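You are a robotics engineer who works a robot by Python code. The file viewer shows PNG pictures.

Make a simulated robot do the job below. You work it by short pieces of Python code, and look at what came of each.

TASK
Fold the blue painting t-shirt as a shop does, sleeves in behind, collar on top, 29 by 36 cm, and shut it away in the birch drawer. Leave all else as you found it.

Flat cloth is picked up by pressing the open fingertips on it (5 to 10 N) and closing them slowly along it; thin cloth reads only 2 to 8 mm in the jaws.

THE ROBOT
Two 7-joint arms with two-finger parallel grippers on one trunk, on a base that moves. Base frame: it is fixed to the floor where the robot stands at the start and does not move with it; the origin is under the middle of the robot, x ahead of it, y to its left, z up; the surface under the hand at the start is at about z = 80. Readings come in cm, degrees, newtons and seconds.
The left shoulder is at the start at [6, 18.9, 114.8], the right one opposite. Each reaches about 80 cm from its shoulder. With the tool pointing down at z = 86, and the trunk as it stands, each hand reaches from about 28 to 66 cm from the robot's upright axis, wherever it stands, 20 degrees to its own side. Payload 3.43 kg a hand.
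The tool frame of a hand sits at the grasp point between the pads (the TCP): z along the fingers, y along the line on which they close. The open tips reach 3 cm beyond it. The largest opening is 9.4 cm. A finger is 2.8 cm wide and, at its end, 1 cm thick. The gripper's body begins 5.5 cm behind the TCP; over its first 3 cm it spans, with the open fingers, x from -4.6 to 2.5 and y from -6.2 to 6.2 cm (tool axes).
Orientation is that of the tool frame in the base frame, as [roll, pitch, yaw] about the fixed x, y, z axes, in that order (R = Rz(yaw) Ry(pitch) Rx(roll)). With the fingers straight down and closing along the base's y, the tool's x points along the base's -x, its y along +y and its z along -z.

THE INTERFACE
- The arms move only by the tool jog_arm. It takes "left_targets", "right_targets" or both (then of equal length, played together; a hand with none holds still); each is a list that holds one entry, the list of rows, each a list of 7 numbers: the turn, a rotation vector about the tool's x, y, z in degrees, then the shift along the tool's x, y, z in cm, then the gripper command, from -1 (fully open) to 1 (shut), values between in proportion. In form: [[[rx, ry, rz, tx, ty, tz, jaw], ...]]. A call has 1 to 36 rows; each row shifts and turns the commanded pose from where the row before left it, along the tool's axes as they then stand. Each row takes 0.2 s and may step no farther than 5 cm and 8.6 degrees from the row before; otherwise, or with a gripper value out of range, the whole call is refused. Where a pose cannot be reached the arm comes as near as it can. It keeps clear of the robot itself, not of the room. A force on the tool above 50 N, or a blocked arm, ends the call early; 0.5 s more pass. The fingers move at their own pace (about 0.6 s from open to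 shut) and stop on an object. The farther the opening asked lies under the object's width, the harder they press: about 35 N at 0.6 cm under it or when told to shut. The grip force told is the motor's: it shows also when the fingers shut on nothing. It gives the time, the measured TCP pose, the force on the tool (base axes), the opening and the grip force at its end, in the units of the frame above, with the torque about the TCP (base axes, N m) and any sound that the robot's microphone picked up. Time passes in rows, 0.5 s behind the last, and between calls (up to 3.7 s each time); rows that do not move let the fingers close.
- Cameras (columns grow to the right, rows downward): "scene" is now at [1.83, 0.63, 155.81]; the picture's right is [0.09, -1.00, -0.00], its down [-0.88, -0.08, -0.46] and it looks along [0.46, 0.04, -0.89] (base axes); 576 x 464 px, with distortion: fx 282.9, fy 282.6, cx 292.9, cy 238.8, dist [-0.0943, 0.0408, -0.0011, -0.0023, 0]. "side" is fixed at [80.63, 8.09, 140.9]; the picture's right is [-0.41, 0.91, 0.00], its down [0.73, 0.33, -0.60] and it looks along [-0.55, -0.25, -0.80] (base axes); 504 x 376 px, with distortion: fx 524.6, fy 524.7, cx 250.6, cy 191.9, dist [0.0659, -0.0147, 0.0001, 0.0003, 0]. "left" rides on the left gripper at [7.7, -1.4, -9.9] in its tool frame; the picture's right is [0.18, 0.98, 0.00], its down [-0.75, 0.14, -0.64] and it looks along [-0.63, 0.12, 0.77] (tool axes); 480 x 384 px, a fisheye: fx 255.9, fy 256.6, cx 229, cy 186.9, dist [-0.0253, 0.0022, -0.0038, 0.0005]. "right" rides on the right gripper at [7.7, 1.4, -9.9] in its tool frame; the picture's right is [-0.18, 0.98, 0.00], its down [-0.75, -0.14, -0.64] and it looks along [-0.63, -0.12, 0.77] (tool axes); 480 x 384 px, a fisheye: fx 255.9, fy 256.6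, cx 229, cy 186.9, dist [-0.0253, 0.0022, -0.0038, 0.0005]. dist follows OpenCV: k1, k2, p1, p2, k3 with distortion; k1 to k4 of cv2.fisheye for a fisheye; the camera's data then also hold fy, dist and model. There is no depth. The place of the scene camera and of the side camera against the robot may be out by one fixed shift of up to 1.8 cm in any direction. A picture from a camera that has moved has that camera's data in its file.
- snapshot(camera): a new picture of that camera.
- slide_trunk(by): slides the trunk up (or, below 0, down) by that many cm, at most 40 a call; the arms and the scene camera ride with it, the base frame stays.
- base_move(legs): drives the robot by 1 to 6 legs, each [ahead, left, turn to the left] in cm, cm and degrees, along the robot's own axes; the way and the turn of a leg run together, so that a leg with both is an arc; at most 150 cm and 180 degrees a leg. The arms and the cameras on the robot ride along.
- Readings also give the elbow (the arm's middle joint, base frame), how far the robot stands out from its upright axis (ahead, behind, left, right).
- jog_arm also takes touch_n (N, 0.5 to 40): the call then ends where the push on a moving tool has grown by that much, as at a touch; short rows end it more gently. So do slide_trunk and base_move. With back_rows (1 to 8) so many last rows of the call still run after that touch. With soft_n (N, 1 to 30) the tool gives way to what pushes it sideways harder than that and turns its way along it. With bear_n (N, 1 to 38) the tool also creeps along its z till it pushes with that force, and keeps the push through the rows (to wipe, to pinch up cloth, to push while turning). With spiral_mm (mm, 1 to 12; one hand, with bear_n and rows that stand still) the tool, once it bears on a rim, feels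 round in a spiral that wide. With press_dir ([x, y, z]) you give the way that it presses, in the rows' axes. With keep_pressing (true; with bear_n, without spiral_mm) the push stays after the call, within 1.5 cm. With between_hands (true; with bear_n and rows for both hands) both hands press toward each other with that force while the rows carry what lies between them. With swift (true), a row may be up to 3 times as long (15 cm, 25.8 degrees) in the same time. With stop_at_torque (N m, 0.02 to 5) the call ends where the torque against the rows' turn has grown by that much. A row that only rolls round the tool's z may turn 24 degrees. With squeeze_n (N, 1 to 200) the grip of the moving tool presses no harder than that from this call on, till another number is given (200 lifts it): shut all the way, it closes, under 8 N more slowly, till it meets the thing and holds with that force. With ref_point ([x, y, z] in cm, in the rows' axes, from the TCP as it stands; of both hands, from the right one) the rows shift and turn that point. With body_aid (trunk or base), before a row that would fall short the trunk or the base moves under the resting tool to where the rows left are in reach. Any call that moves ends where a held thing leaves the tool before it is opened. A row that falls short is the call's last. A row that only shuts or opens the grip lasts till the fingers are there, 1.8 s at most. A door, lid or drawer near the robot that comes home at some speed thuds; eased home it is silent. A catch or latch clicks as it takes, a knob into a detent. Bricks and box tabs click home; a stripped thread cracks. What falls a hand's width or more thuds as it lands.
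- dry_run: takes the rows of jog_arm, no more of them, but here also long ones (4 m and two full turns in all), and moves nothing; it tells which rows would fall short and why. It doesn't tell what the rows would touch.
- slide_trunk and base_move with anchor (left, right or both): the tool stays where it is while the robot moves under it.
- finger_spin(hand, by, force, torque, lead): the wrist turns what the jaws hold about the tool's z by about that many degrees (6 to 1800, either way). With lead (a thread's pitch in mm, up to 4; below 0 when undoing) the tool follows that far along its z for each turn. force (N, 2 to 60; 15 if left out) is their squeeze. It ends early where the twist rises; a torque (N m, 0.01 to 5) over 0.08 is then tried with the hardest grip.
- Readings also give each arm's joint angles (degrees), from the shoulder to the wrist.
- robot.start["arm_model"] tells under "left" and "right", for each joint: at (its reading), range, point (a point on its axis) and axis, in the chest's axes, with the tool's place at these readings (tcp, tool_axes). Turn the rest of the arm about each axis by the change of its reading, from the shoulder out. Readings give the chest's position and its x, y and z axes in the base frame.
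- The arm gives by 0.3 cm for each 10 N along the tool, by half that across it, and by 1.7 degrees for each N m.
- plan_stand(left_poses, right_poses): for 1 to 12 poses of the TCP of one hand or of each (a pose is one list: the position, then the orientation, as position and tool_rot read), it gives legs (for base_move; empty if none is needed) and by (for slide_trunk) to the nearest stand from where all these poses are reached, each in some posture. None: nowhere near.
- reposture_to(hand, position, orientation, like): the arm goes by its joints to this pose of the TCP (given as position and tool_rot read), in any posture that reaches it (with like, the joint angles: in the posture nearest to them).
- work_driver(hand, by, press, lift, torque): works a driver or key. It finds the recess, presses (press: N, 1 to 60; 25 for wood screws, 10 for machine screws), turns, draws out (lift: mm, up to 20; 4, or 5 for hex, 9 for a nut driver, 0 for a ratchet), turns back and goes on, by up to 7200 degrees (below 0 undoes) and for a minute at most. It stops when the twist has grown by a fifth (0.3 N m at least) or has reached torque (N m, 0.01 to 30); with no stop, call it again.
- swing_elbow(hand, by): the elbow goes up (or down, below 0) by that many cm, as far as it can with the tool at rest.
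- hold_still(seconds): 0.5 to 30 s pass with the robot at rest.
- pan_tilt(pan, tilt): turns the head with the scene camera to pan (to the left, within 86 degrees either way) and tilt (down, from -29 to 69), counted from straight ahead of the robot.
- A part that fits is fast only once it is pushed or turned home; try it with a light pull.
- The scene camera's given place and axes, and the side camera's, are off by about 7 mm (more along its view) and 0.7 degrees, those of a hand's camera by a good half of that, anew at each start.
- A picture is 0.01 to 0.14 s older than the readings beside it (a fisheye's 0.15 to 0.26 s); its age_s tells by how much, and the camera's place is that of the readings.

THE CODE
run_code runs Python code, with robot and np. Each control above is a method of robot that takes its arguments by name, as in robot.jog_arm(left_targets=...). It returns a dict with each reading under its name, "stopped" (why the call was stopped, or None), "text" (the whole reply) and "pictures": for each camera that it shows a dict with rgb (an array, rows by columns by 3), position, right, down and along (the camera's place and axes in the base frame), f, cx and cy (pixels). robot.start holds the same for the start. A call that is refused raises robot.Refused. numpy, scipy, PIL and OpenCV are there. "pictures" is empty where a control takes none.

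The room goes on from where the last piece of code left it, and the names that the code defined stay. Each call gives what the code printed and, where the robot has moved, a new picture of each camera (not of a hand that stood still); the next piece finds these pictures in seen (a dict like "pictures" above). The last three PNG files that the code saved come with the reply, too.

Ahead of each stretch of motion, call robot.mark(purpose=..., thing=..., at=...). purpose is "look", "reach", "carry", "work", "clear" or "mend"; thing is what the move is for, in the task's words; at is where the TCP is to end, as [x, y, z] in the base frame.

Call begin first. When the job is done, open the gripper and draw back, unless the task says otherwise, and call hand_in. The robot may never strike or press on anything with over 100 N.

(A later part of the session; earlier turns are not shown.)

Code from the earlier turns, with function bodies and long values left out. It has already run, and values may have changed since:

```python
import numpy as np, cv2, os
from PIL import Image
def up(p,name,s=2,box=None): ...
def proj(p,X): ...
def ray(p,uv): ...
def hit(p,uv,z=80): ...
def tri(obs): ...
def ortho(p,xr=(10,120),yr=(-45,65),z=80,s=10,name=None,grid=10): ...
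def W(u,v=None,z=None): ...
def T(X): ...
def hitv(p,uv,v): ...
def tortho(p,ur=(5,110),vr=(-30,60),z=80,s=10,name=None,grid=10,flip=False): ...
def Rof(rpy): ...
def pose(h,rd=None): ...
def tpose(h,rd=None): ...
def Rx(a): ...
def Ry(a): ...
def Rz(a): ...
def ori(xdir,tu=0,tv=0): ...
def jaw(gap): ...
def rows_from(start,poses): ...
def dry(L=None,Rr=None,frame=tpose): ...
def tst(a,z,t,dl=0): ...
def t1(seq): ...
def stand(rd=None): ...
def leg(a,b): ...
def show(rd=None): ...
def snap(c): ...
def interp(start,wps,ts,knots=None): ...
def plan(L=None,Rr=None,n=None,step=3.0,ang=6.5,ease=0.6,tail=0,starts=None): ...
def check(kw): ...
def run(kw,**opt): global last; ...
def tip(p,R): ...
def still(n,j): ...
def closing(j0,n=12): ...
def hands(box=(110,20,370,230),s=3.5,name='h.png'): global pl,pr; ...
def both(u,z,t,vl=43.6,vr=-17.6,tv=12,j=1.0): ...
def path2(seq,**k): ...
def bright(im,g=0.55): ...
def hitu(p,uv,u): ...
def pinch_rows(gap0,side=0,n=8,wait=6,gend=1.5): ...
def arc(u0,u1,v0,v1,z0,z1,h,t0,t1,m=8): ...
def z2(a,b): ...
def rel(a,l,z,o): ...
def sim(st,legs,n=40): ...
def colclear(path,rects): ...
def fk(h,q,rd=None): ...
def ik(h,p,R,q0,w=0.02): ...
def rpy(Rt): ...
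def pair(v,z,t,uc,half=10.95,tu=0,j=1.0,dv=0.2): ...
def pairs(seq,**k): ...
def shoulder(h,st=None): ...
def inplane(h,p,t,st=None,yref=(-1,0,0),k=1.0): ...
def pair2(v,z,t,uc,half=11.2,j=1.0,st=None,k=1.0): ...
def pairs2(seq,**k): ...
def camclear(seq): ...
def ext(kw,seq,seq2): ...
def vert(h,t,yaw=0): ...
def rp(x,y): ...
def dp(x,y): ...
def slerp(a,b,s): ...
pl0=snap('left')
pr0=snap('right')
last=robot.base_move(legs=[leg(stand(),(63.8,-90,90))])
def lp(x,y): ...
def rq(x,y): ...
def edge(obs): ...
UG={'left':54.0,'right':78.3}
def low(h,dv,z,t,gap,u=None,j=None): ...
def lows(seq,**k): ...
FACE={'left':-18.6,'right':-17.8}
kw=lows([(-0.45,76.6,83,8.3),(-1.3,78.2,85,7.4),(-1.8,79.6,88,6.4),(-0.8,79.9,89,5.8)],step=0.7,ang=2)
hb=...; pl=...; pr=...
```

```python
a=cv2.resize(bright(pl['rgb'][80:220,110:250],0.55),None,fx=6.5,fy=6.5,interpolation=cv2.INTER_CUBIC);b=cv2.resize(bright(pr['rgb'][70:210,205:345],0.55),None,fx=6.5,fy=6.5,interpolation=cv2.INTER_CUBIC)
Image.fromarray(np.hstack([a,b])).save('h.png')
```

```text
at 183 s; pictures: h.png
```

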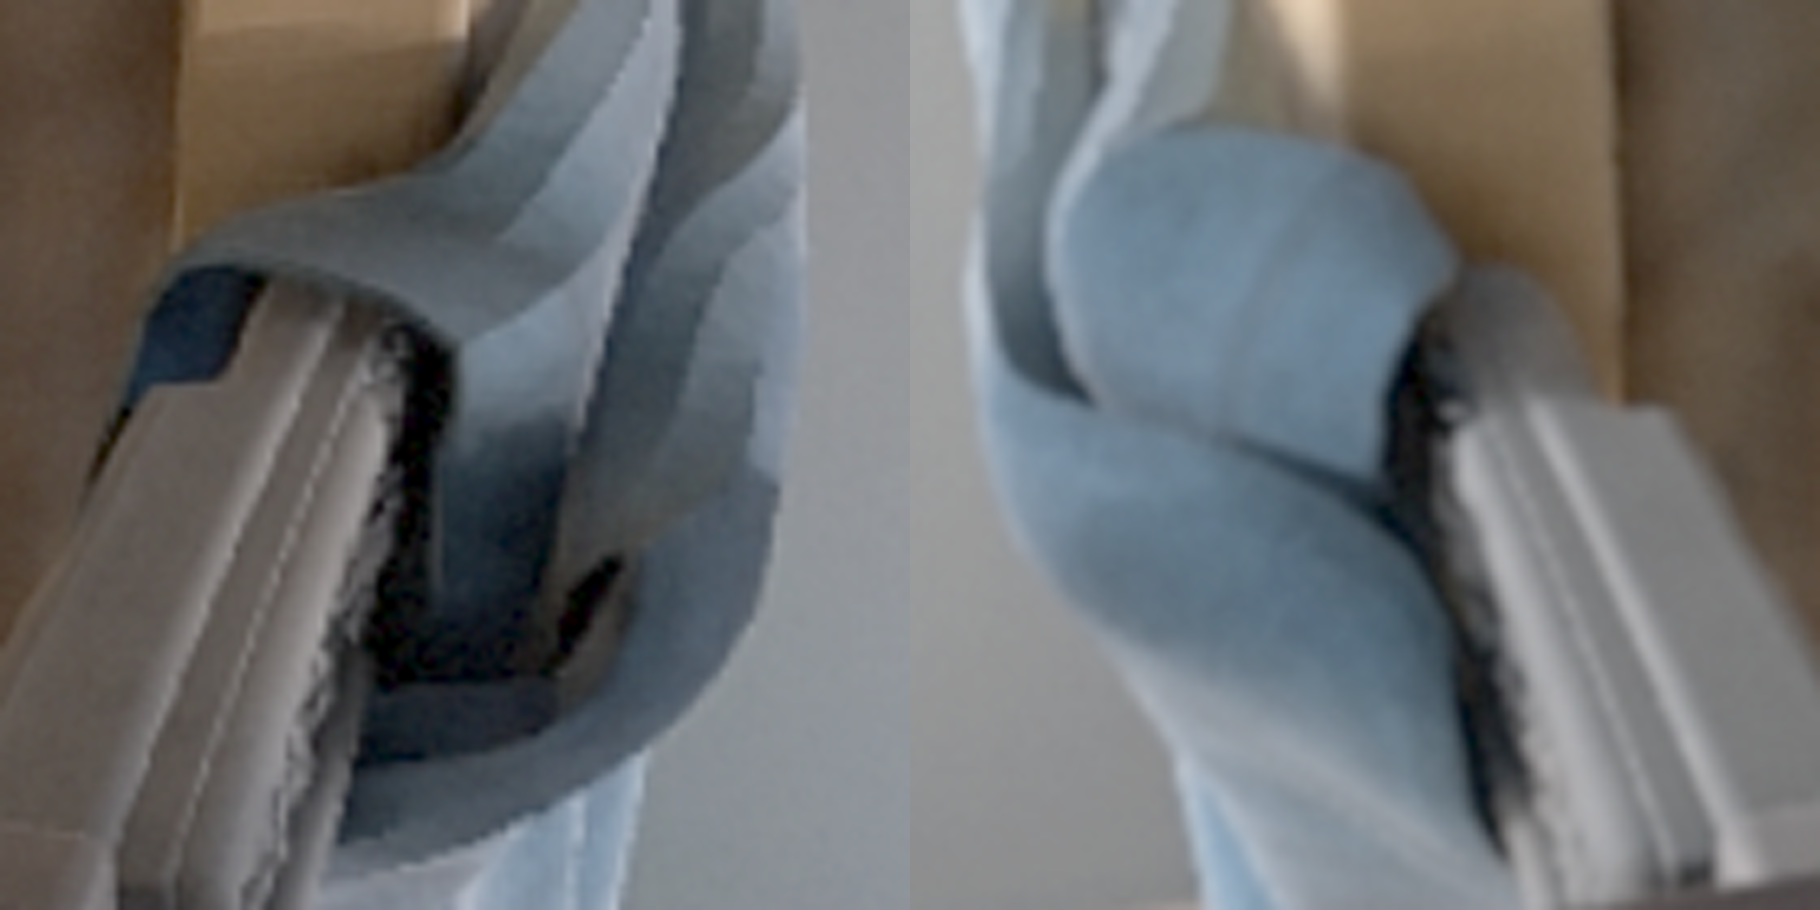

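```python
robot.mark(purpose="mend",thing="blue painting t-shirt, left corner",at=list(map(float,W(54,-22.2,82.8))))
seq=[(-3.6,78.6,86,6.8),(-3.6,75.0,82,8.4),(1.3,74.7,82,8.6),(1.1,76.5,82,8.4),(-0.4,76.9,83,8.2),(-1.2,78.2,85,7.4),(-2.0,79.6,88,6.4),(-0.7,79.9,89,5.8)]
kw=plan([low('left',*q) for q in seq],step=0.85,ang=2)
if check(kw):
    run(kw,touch_n=6);hb()
```

```text
left_targets 24 max ang 1.4 step 1.3
every row is in reach
t 191.2 stopped: None stand [ 63.51 -89.88  90.4 ] chest z 112.31 out [71.0, 25.0, 27.0, 26.0]
left p [ 54.01 -22.26  82.79] z [ 0.01  1.   -0.02] x [-1.    0.01 -0.  ] F [-0.19 -0.06  0.2 ] gap 5.69 grip 0.3 q [-12.6, 80.1, 23.6, 58.1, 12.9, -71.3, -94.0]
right p [ 78.25 -21.57  82.86] z [-0.    1.   -0.01] x [1.   0.   0.01] F [-1.08 -1.83  1.7 ] gap 5.71 grip 0.2 q [-5.7, 72.7, 45.2, 37.9, 6.2, -65.2, -92.8]
  >> left joints allow a turn about the tool's z of: [70.0, -260.0]
at 191 s; pictures: scene, side, h.png
```

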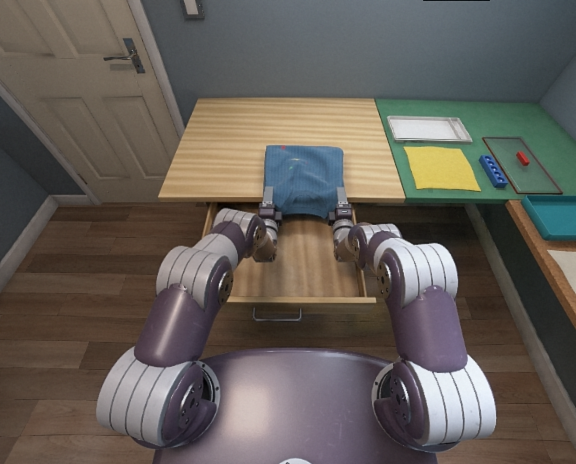

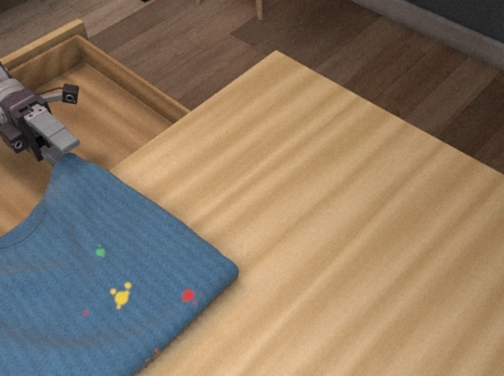

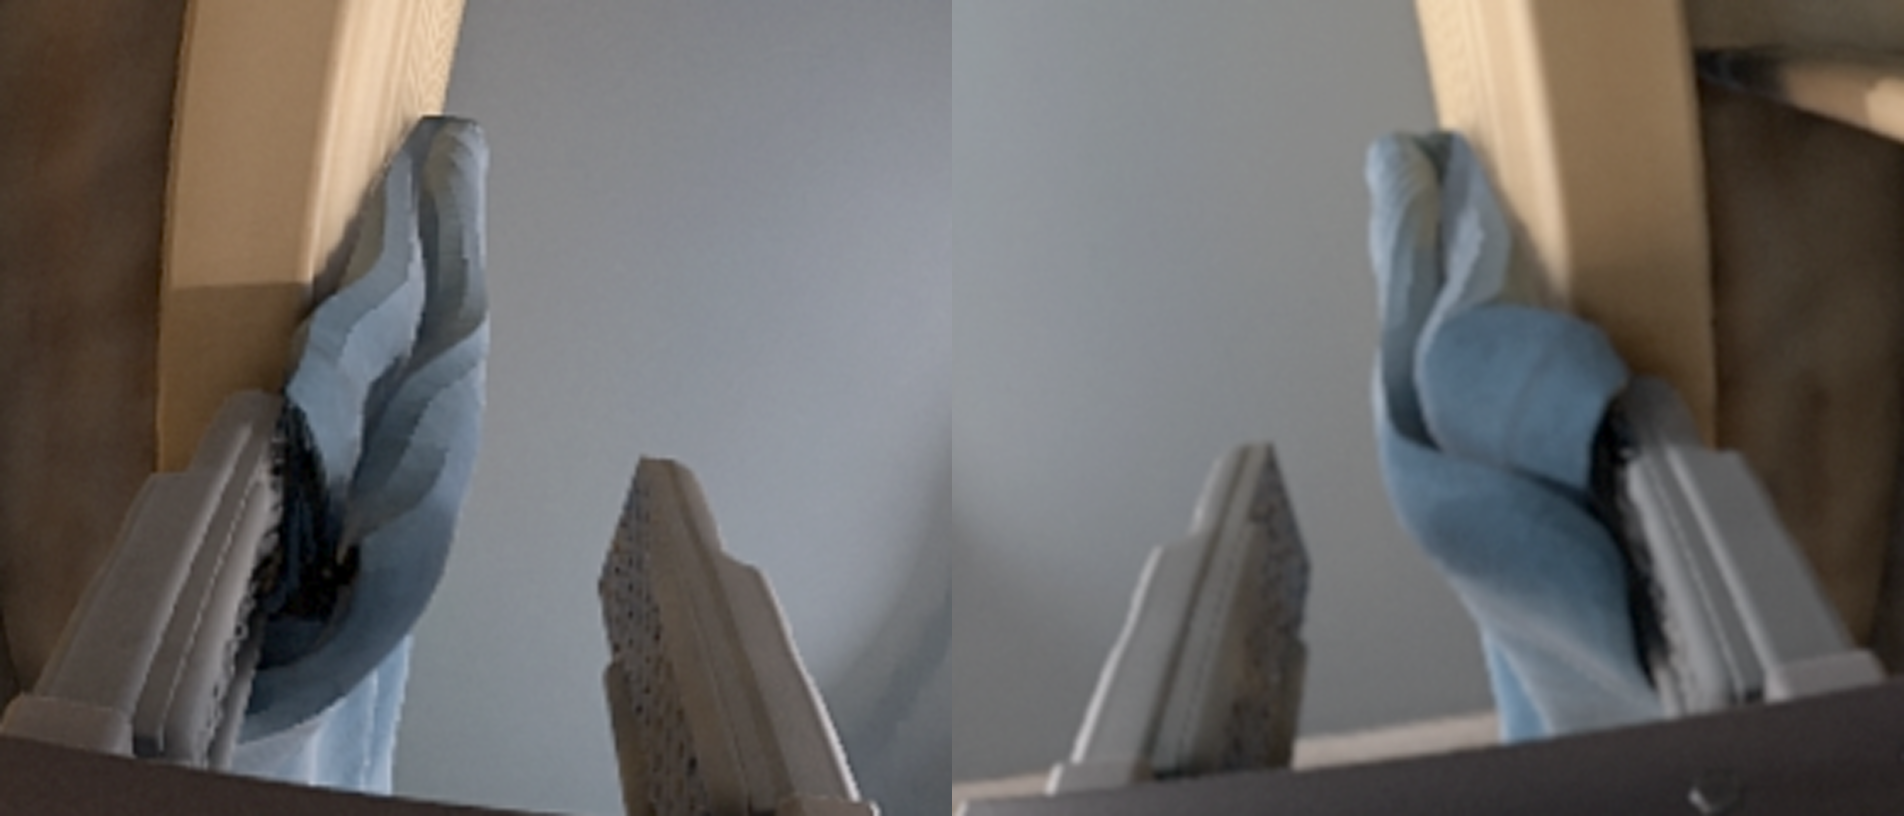

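```python
robot.mark(purpose="reach",thing="blue painting t-shirt, folded",at=list(map(float,W(54,-22.2,80.7))))
Ls=[low('left',-0.6,80.0,89,2.2),low('left',-0.6,80.1,89,1.3,j=1.0)]
Rs=[low('right',-0.55,80.1,89,2.2),low('right',-0.55,80.2,89,1.3,j=1.0)]
kw=plan(Ls[:1],Rs[:1],n=6,ease=0)
for h,s in(('left',Ls),('right',Rs)): kw[h+'_targets'][0]+=rows_from(s[0][:2],s[1:])+still(3,1.0)
if check(kw):
    run(kw);hb()
```

```text
left_targets 10 max ang 0.1 step 0.4
right_targets 10 max ang 0.1 step 0.4
every row is in reach
t 193.3 stopped: None stand [ 63.51 -89.88  90.4 ] chest z 112.31 out [71.0, 25.0, 27.0, 26.0]
left p [ 53.96 -22.22  80.86] z [-0.    1.   -0.02] x [-1. -0.  0.] F [0.06 0.13 0.3 ] gap 0.76 grip 29.6 q [-12.8, 85.0, 22.0, 53.9, 13.7, -70.5, -94.5]
right p [ 78.32 -21.36  80.93] z [-0.01  1.   -0.02] x [ 1.    0.01 -0.01] F [-1.14 -2.28  4.4 ] gap 0.82 grip 26.8 q [-5.5, 78.4, 42.1, 34.4, 6.0, -64.2, -92.2]
  >> left joints allow a turn about the tool's z of: [70.0, -260.0]
  >> right joints allow a turn about the tool's z of: [260.0, -80.0]
at 194 s; pictures: scene, right, left, side, h.png
```

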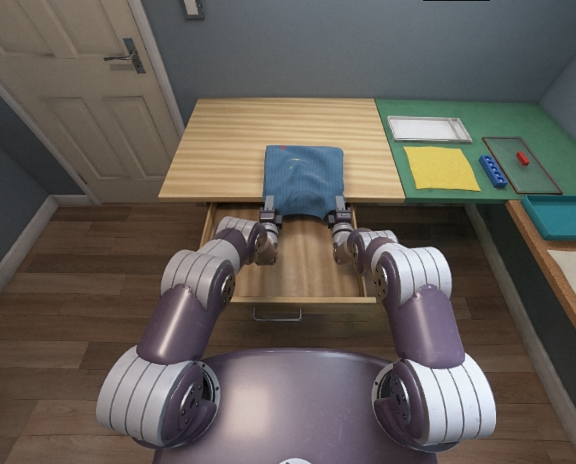

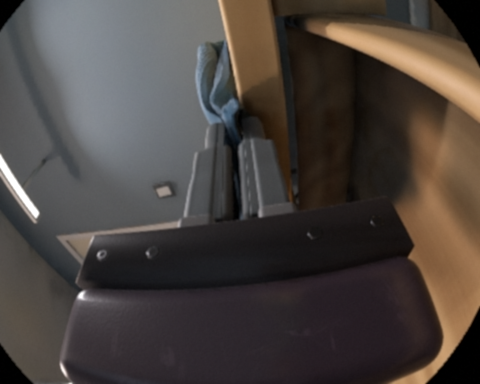

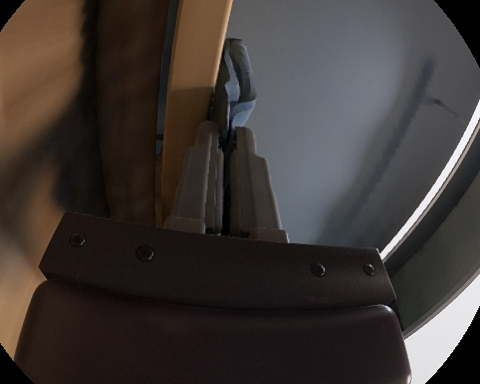

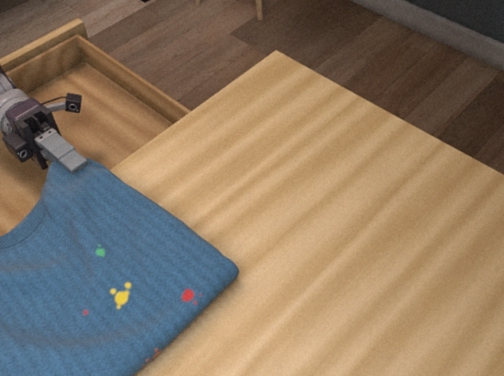

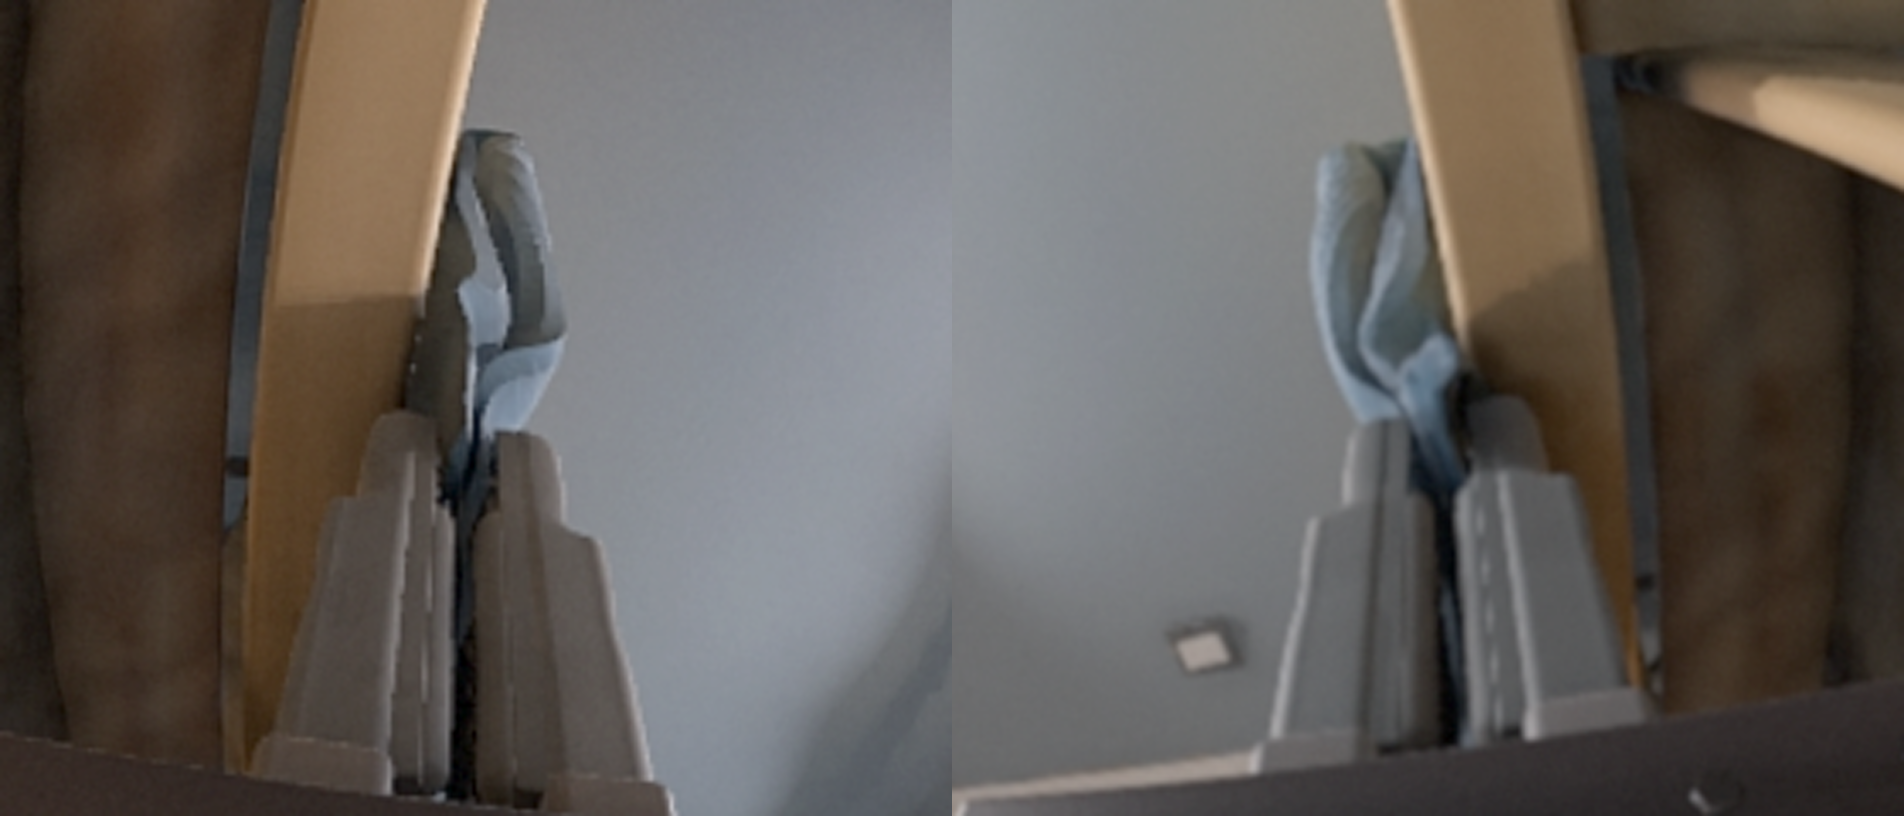

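```python
robot.mark(purpose="carry",thing="blue painting t-shirt, into the birch drawer",at=list(map(float,W(50.3,-43.5,73.3))))
HALF=12.2
def vert2(h,p,t,k=1.0,st=None):
    d=np.asarray(p[:2],float)-shoulder(h,st);d/=np.linalg.norm(d);d=k*d+(1-k)*np.array([0,1.]);d/=np.linalg.norm(d)
    s,c=np.sin(np.radians(t)),np.cos(np.radians(t));z=np.array([s*d[0],s*d[1],-c])
    x=np.array([-1. if h=='left' else 1.,0,0]);x-=(x@z)*z;x/=np.linalg.norm(x)
    return np.stack([x,np.cross(z,x),z],1)
def pk(v,z,t,uc=62.5,k=1.0,j=1.0,half=None):
    out=[]
    for h,sg in(('left',-1),('right',1)):
        p=(uc+sg*(half or HALF),v+sg*0.4,z+sg*0.05);o=vert2(h,p,t,k);out.append((tip(p,o),o,j))
    return out
def pks(seq,**k):
    s=[pk(*q) for q in seq];return plan([a for a,b in s],[b for a,b in s],**k)
seq=[(-19.3,85,86,66.1,0.1),(-19,98,74,65.2,0.5),(-19,110,62,63.5,0.8),(-23,110.5,60,62.6,1.0),(-24,105,58,62.5,1.0),(-24,100,56,62.5,1.0)]
kw=pks(seq,step=1.7,ang=3)
e=pk(*seq[-1]);s=[pk(*q) for q in [(-27,95.5,55),(-24,93.5,55),(-33,83,45),(-42,71,30),(-46,71,10)]]
k2={'left_targets':[kw['left_targets'][0]+rows_from(e[0][:2],[a for a,b in s])],'right_targets':[kw['right_targets'][0]+rows_from(e[1][:2],[b for a,b in s])]}
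if len(k2['left_targets'][0])<=36: print('whole:',robot.dry_run(**k2)['text'])
if check(kw):
    run(kw);hands((0,0,480,300),2)
    S=snap('scene');up(bright(S['rgb'],0.7),'s.png',5,(180,110,420,320))
```

```text
whole: every row is in reach
left_targets 31 max ang 1.9 step 2.5
right_targets 31 max ang 1.9 step 2.5
every row is in reach
t 200.4 stopped: None stand [ 63.51 -89.88  90.4 ] chest z 112.24 out [67.0, 25.0, 27.0, 26.0]
left p [ 50.01 -26.98 101.58] z [ 0.08  0.83 -0.55] x [-1.    0.07 -0.04] F [ 0.06  0.13 -0.3 ] gap 0.73 grip 29.8 q [-5.3, 30.0, 19.2, 97.5, -0.5, -23.1, -86.7]
right p [ 74.88 -26.15 101.71] z [-0.1   0.82 -0.56] x [ 1.    0.08 -0.05] F [-0.98 -1.17  0.1 ] gap 0.8 grip 25.6 q [-7.8, 15.9, 49.8, 72.0, 3.8, -14.0, -89.5]
  >> left joints allow a turn about the tool's z of: [80.0, -250.0]
  >> right joints allow a turn about the tool's z of: [360.0, -80.0]
at 201 s; pictures: scene, right, left, side, h.png, s.png
```

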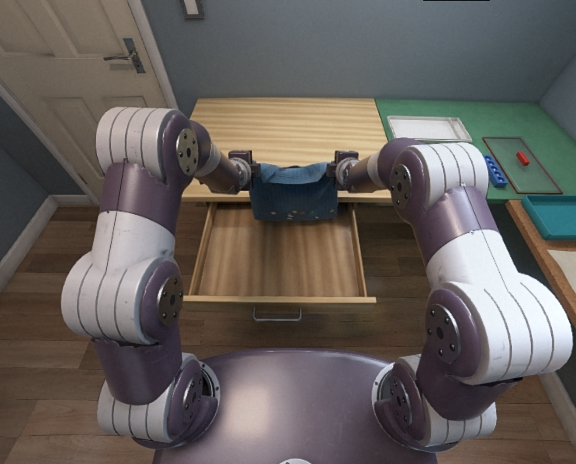

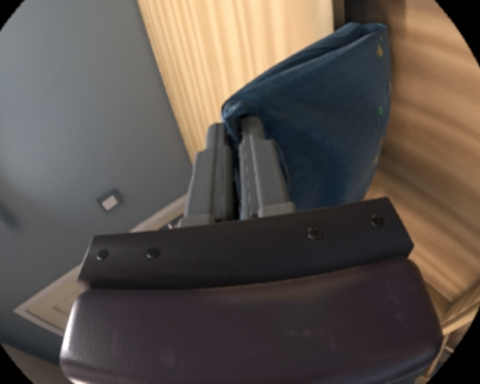

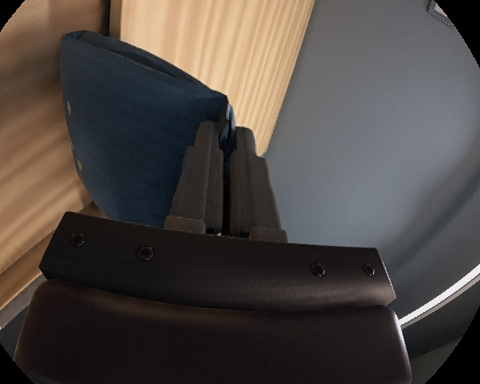

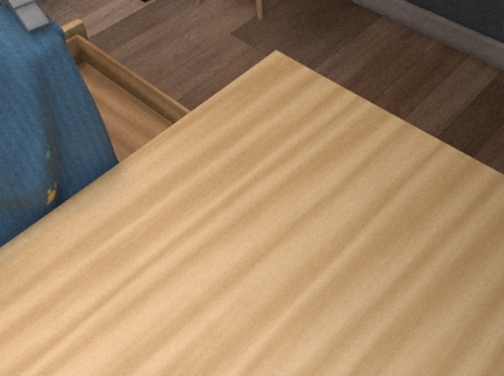

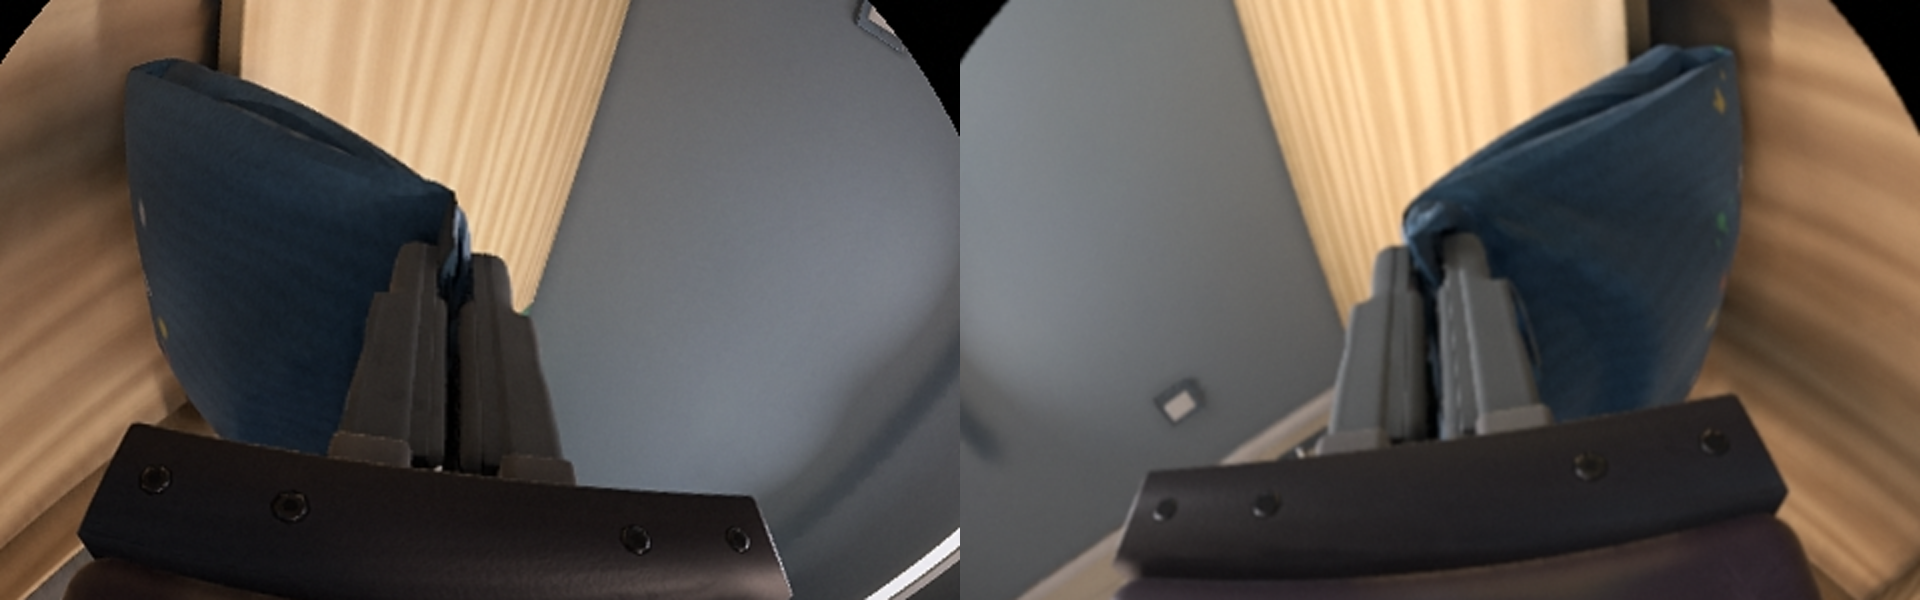

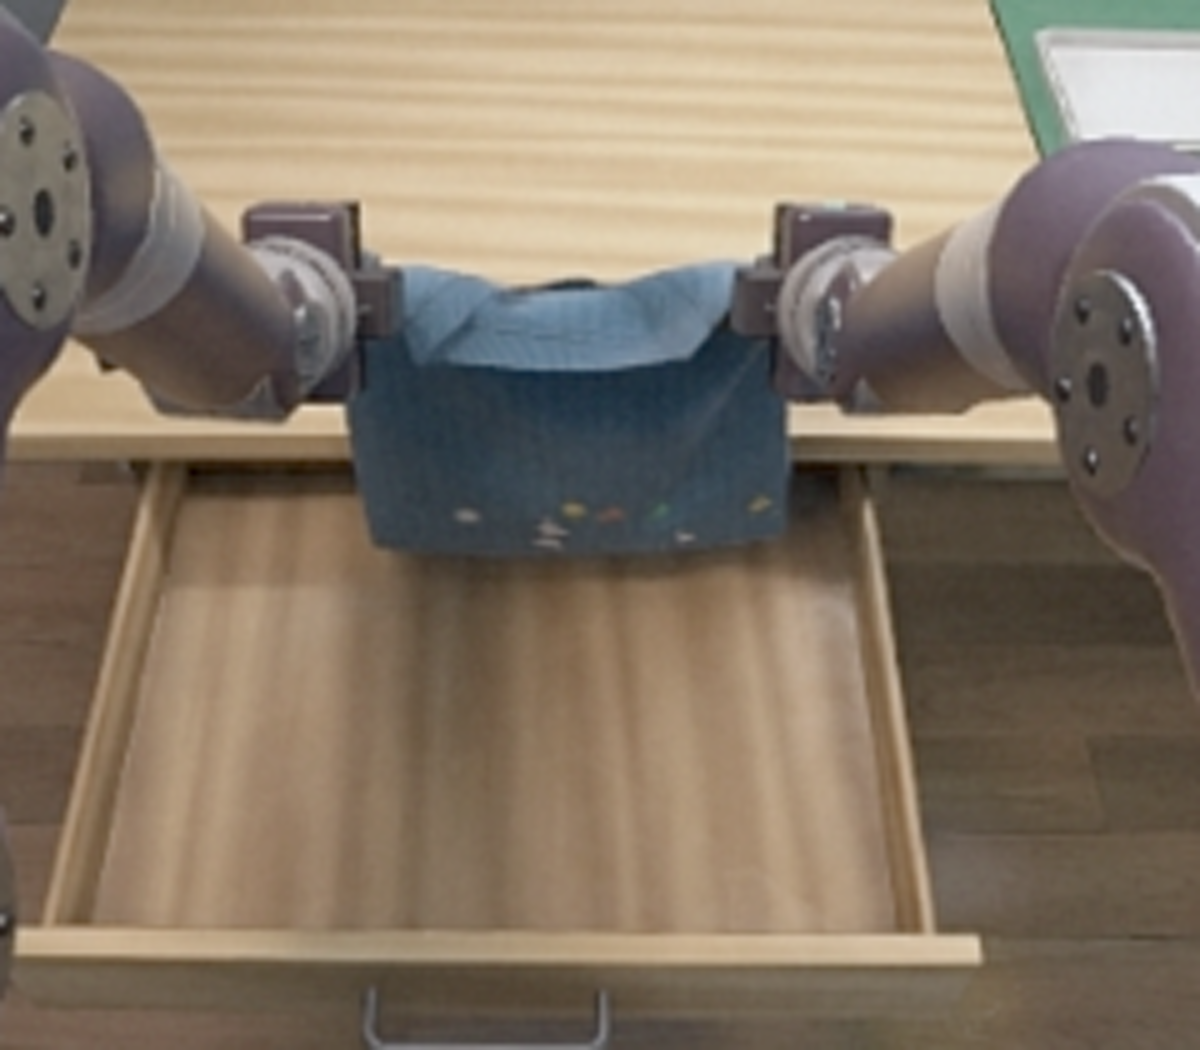

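```python
import inspect
show()
ps={c:snap(c) for c in ('scene','side','left','right')}
from PIL import Image
Image.fromarray(ps['scene']['rgb']).resize((1152,928),Image.LANCZOS).save('sc.png')
Image.fromarray(ps['side']['rgb']).resize((1008,752),Image.LANCZOS).save('sd.png')
Image.fromarray(np.hstack([ps['left']['rgb'],ps['right']['rgb']])).resize((1440,576),Image.LANCZOS).save('hh.png')
```

```text
t 200.4 stopped: None stand [ 63.51 -89.88  90.4 ] chest z 112.24 out [67.0, 25.0, 27.0, 26.0]
left p [ 50.01 -26.98 101.58] z [ 0.08  0.83 -0.55] x [-1.    0.07 -0.04] F [ 0.06  0.13 -0.3 ] gap 0.73 grip 29.8 q [-5.3, 30.0, 19.2, 97.5, -0.5, -23.1, -86.7]
right p [ 74.88 -26.15 101.71] z [-0.1   0.82 -0.56] x [ 1.    0.08 -0.05] F [-0.98 -1.17  0.1 ] gap 0.8 grip 25.6 q [-7.8, 15.9, 49.8, 72.0, 3.8, -14.0, -89.5]
  >> left joints allow a turn about the tool's z of: [80.0, -250.0]
  >> right joints allow a turn about the tool's z of: [360.0, -80.0]
at 201 s; pictures: sc.png, sd.png, hh.png
```

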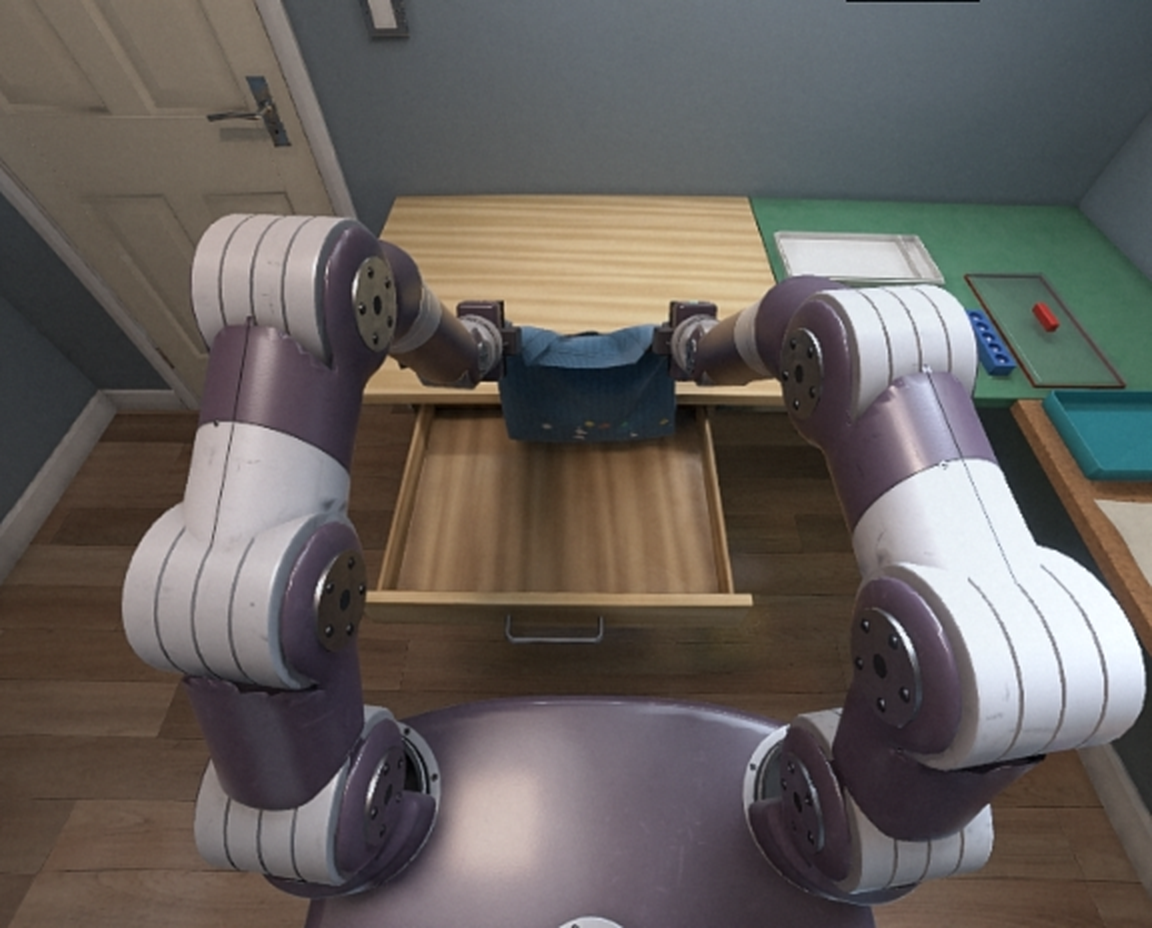

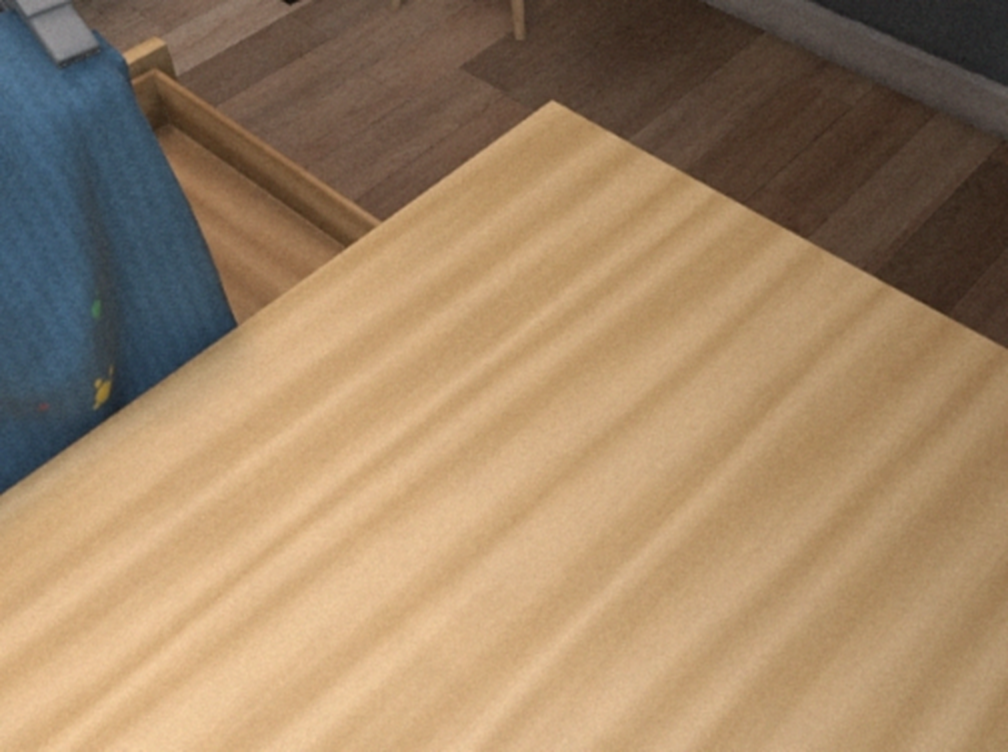

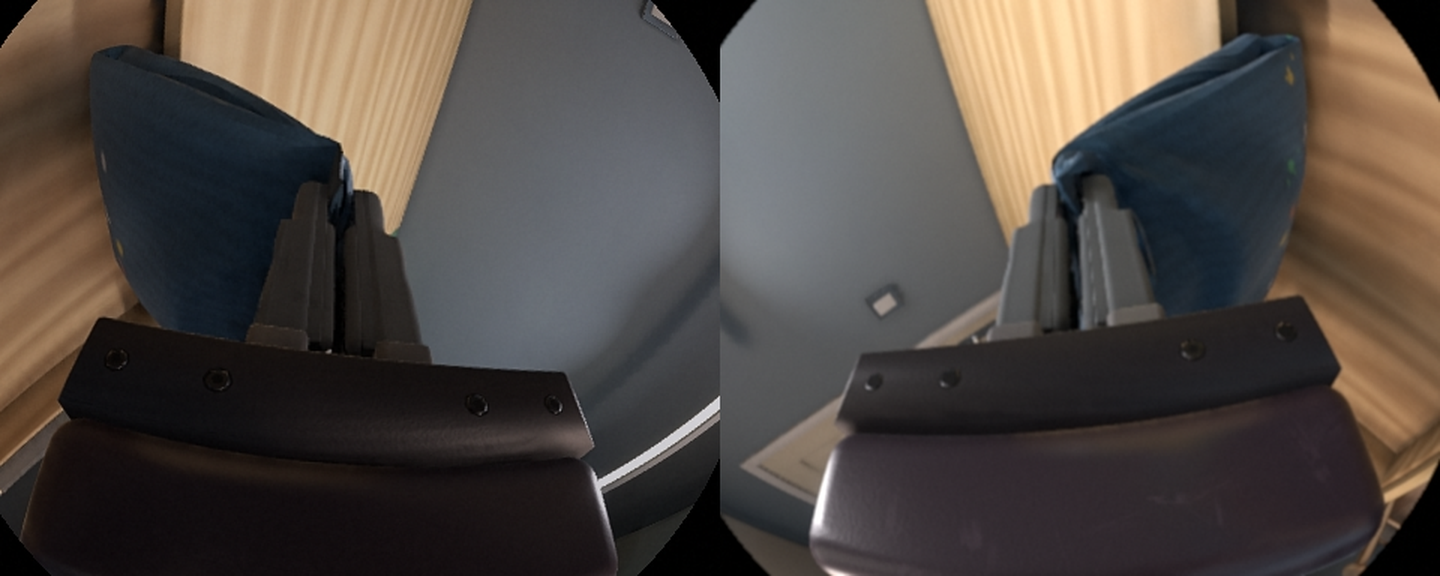

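```python
pl,pr,psn=ps['left'],ps['right'],ps['scene']
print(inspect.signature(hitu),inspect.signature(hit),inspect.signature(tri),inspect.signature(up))
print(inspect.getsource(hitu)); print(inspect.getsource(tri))
a=cv2.resize(pl['rgb'][10:150,40:260],None,fx=4,fy=4,interpolation=cv2.INTER_CUBIC)
b=cv2.resize(pr['rgb'][10:150,200:420],None,fx=4,fy=4,interpolation=cv2.INTER_CUBIC)
g=lambda im:(255*(im/255.)**0.6).astype(np.uint8)
Image.fromarray(g(np.hstack([a,b]))).save('h.png')
Image.fromarray(g(cv2.resize(psn['rgb'][140:320,180:400],None,fx=5,fy=5,interpolation=cv2.INTER_CUBIC))).save('s.png')
```

```text
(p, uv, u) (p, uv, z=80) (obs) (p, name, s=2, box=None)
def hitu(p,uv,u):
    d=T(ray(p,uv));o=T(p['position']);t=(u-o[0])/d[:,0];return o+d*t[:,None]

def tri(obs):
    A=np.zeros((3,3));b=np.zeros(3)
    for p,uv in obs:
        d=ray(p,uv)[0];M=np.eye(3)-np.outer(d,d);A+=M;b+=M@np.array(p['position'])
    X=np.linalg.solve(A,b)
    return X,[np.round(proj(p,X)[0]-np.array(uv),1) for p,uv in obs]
at 201 s; pictures: h.png, s.png
```

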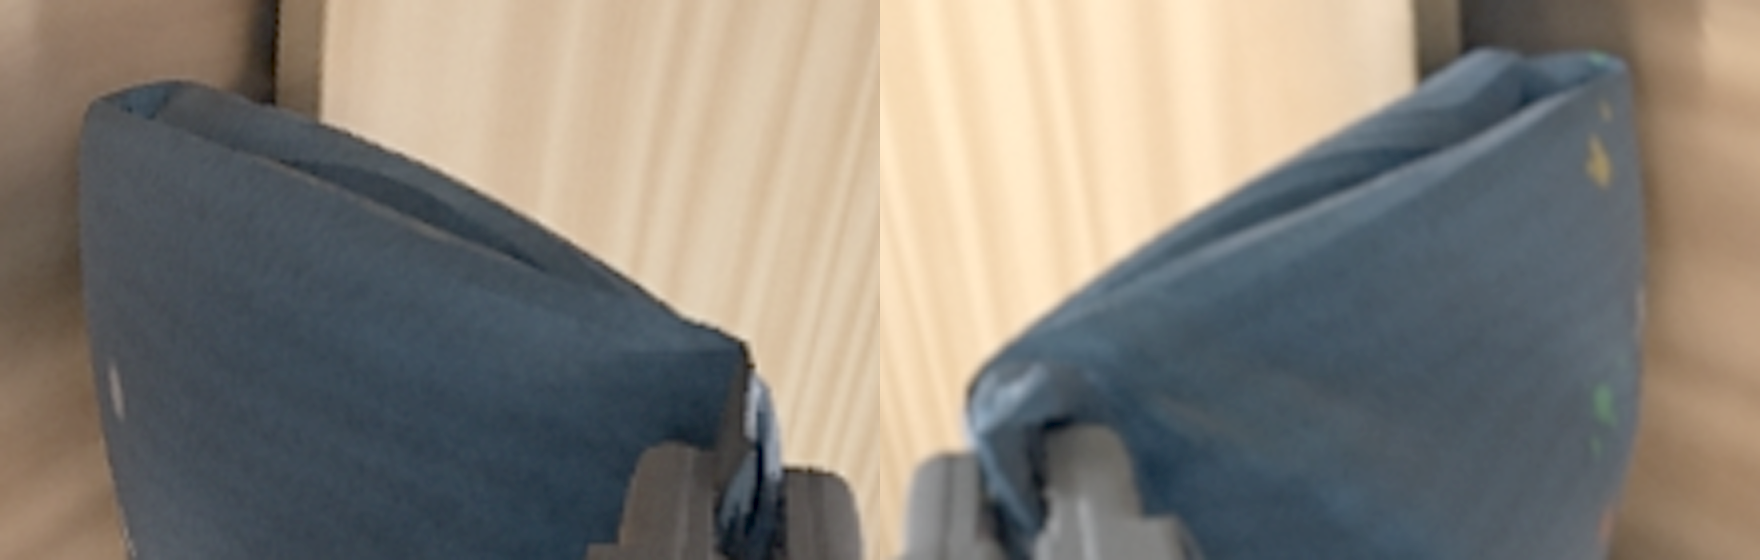

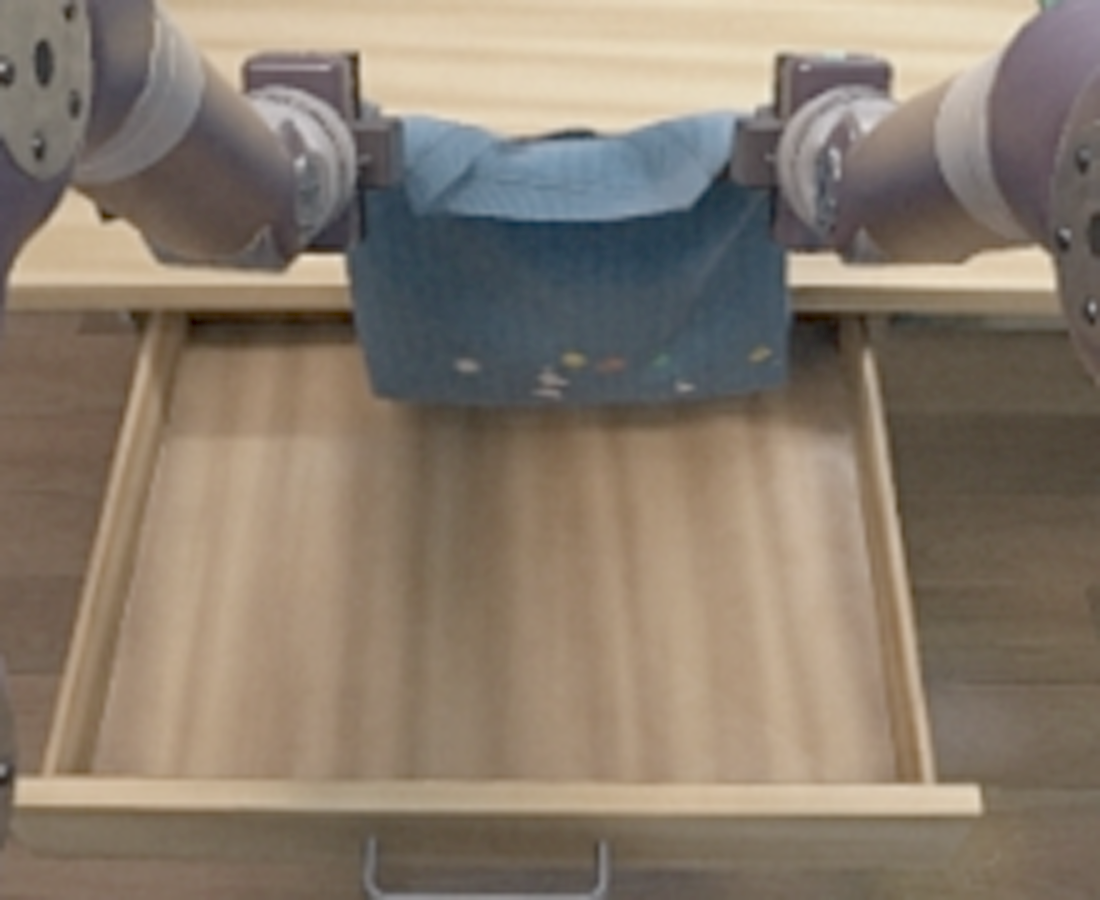

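```python
X,e=tri([(pl,(40+88/4,10+102/4)),(psn,(180+376/5,140+398/5))]);print('L bottom',T(X),e)
X,e=tri([(pr,(200+(1625-880)/4,10+62/4)),(psn,(180+786/5,140+386/5))]);print('R bottom',T(X),e)
for u in (46.5,47.5,48.5):
    print(u,hitu(pl,[(40+88/4,10+102/4),(40+180/4,10+82/4),(40+320/4,10+122/4),(40+560/4,10+260/4),(40+745/4,10+345/4)],u).round(1).tolist())
for u in (76.5,77.5,78.5):
    print(u,hitu(pr,[(200+(1625-880)/4,10+62/4),(200+(1490-880)/4,10+48/4),(200+(1400-880)/4,10+95/4),(200+(1160-880)/4,10+230/4),(200+(975-880)/4,10+385/4)],u).round(1).tolist())
print('table edge L',T(hit(pl,[(40+322/4,10+50/4)],80)),'R',T(hit(pr,[(200+(1415-880)/4,10+30/4)],80)))
```

```text
L bottom [ 48.66 -21.99  72.  ] [array([6.7, 5.5]), array([-2.6,  2.5])]
R bottom [ 79.01 -22.88  76.59] [array([ 3.1, -2.2]), array([-1., -1.])]
46.5 [[46.5, -25.3, 78.1], [46.5, -22.7, 78.7], [46.5, -23.3, 87.0], [46.5, -25.7, 96.5], [46.5, -25.9, 99.8]]
47.5 [[47.5, -23.2, 72.7], [47.5, -20.1, 73.4], [47.5, -20.9, 83.3], [47.5, -23.7, 94.7], [47.5, -24.0, 98.6]]
48.5 [[48.5, -21.1, 67.2], [48.5, -17.5, 68.0], [48.5, -18.4, 79.6], [48.5, -21.8, 92.9], [48.5, -22.0, 97.5]]
76.5 [[76.5, -17.2, 63.8], [76.5, -13.0, 68.1], [76.5, -16.1, 79.2], [76.5, -19.8, 92.8], [76.5, -22.4, 99.0]]
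77.5 [[77.5, -19.7, 69.8], [77.5, -16.0, 73.4], [77.5, -18.8, 83.0], [77.5, -21.9, 94.6], [77.5, -24.1, 99.9]]
78.5 [[78.5, -22.1, 75.7], [78.5, -19.1, 78.8], [78.5, -21.4, 86.7], [78.5, -24.0, 96.5], [78.5, -25.9, 100.9]]
table edge L [[ 46.15 -18.75  80.  ]] R [[ 78.86 -17.34  80.  ]]
at 201 s; pictures: none, as the robot has not moved
```

```python
robot.mark(purpose='carry',thing='blue painting t-shirt',at=list(map(float,W(62.5,-44,73.5))))
kw=pks([(-24.5,97.5,56),(-28,94.3,55),(-26.3,92.4,55),(-23.8,91.8,55)],step=1.1)
if check(kw):
    run(kw)
    pl,pr,psn=snap('left'),snap('right'),snap('scene')
    a=cv2.resize(pl['rgb'][0:160,20:260],None,fx=3.6,fy=3.6,interpolation=cv2.INTER_CUBIC)
    b=cv2.resize(pr['rgb'][0:160,200:440],None,fx=3.6,fy=3.6,interpolation=cv2.INTER_CUBIC)
    Image.fromarray(g(np.hstack([a,b]))).save('h.png')
    Image.fromarray(g(cv2.resize(psn['rgb'][140:320,180:400],None,fx=5,fy=5,interpolation=cv2.INTER_CUBIC))).save('s.png')
```

```text
left_targets 13 max ang 0.3 step 1.5
right_targets 13 max ang 0.3 step 1.5
every row is in reach
t 204.4 stopped: None stand [ 63.51 -89.88  90.4 ] chest z 112.24 out [67.0, 25.0, 27.0, 26.0]
left p [ 50.05 -26.64  93.49] z [ 0.08  0.81 -0.58] x [-1.    0.06 -0.05] F [ 0.06 -0.19 -0.1 ] gap 0.73 grip 29.5 q [-5.3, 40.2, 22.8, 91.8, -0.6, -29.8, -86.5]
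right p [ 74.99 -25.81  93.57] z [-0.1   0.81 -0.58] x [ 0.99  0.08 -0.06] F [-1.2  -1.14  0.6 ] gap 0.8 grip 25.5 q [-7.4, 27.2, 52.2, 66.3, 0.6, -20.4, -86.1]
  >> left joints allow a turn about the tool's z of: [80.0, -250.0]
  >> right joints allow a turn about the tool's z of: [250.0, -80.0]
at 206 s; pictures: scene, right, left, side, h.png, s.png
```

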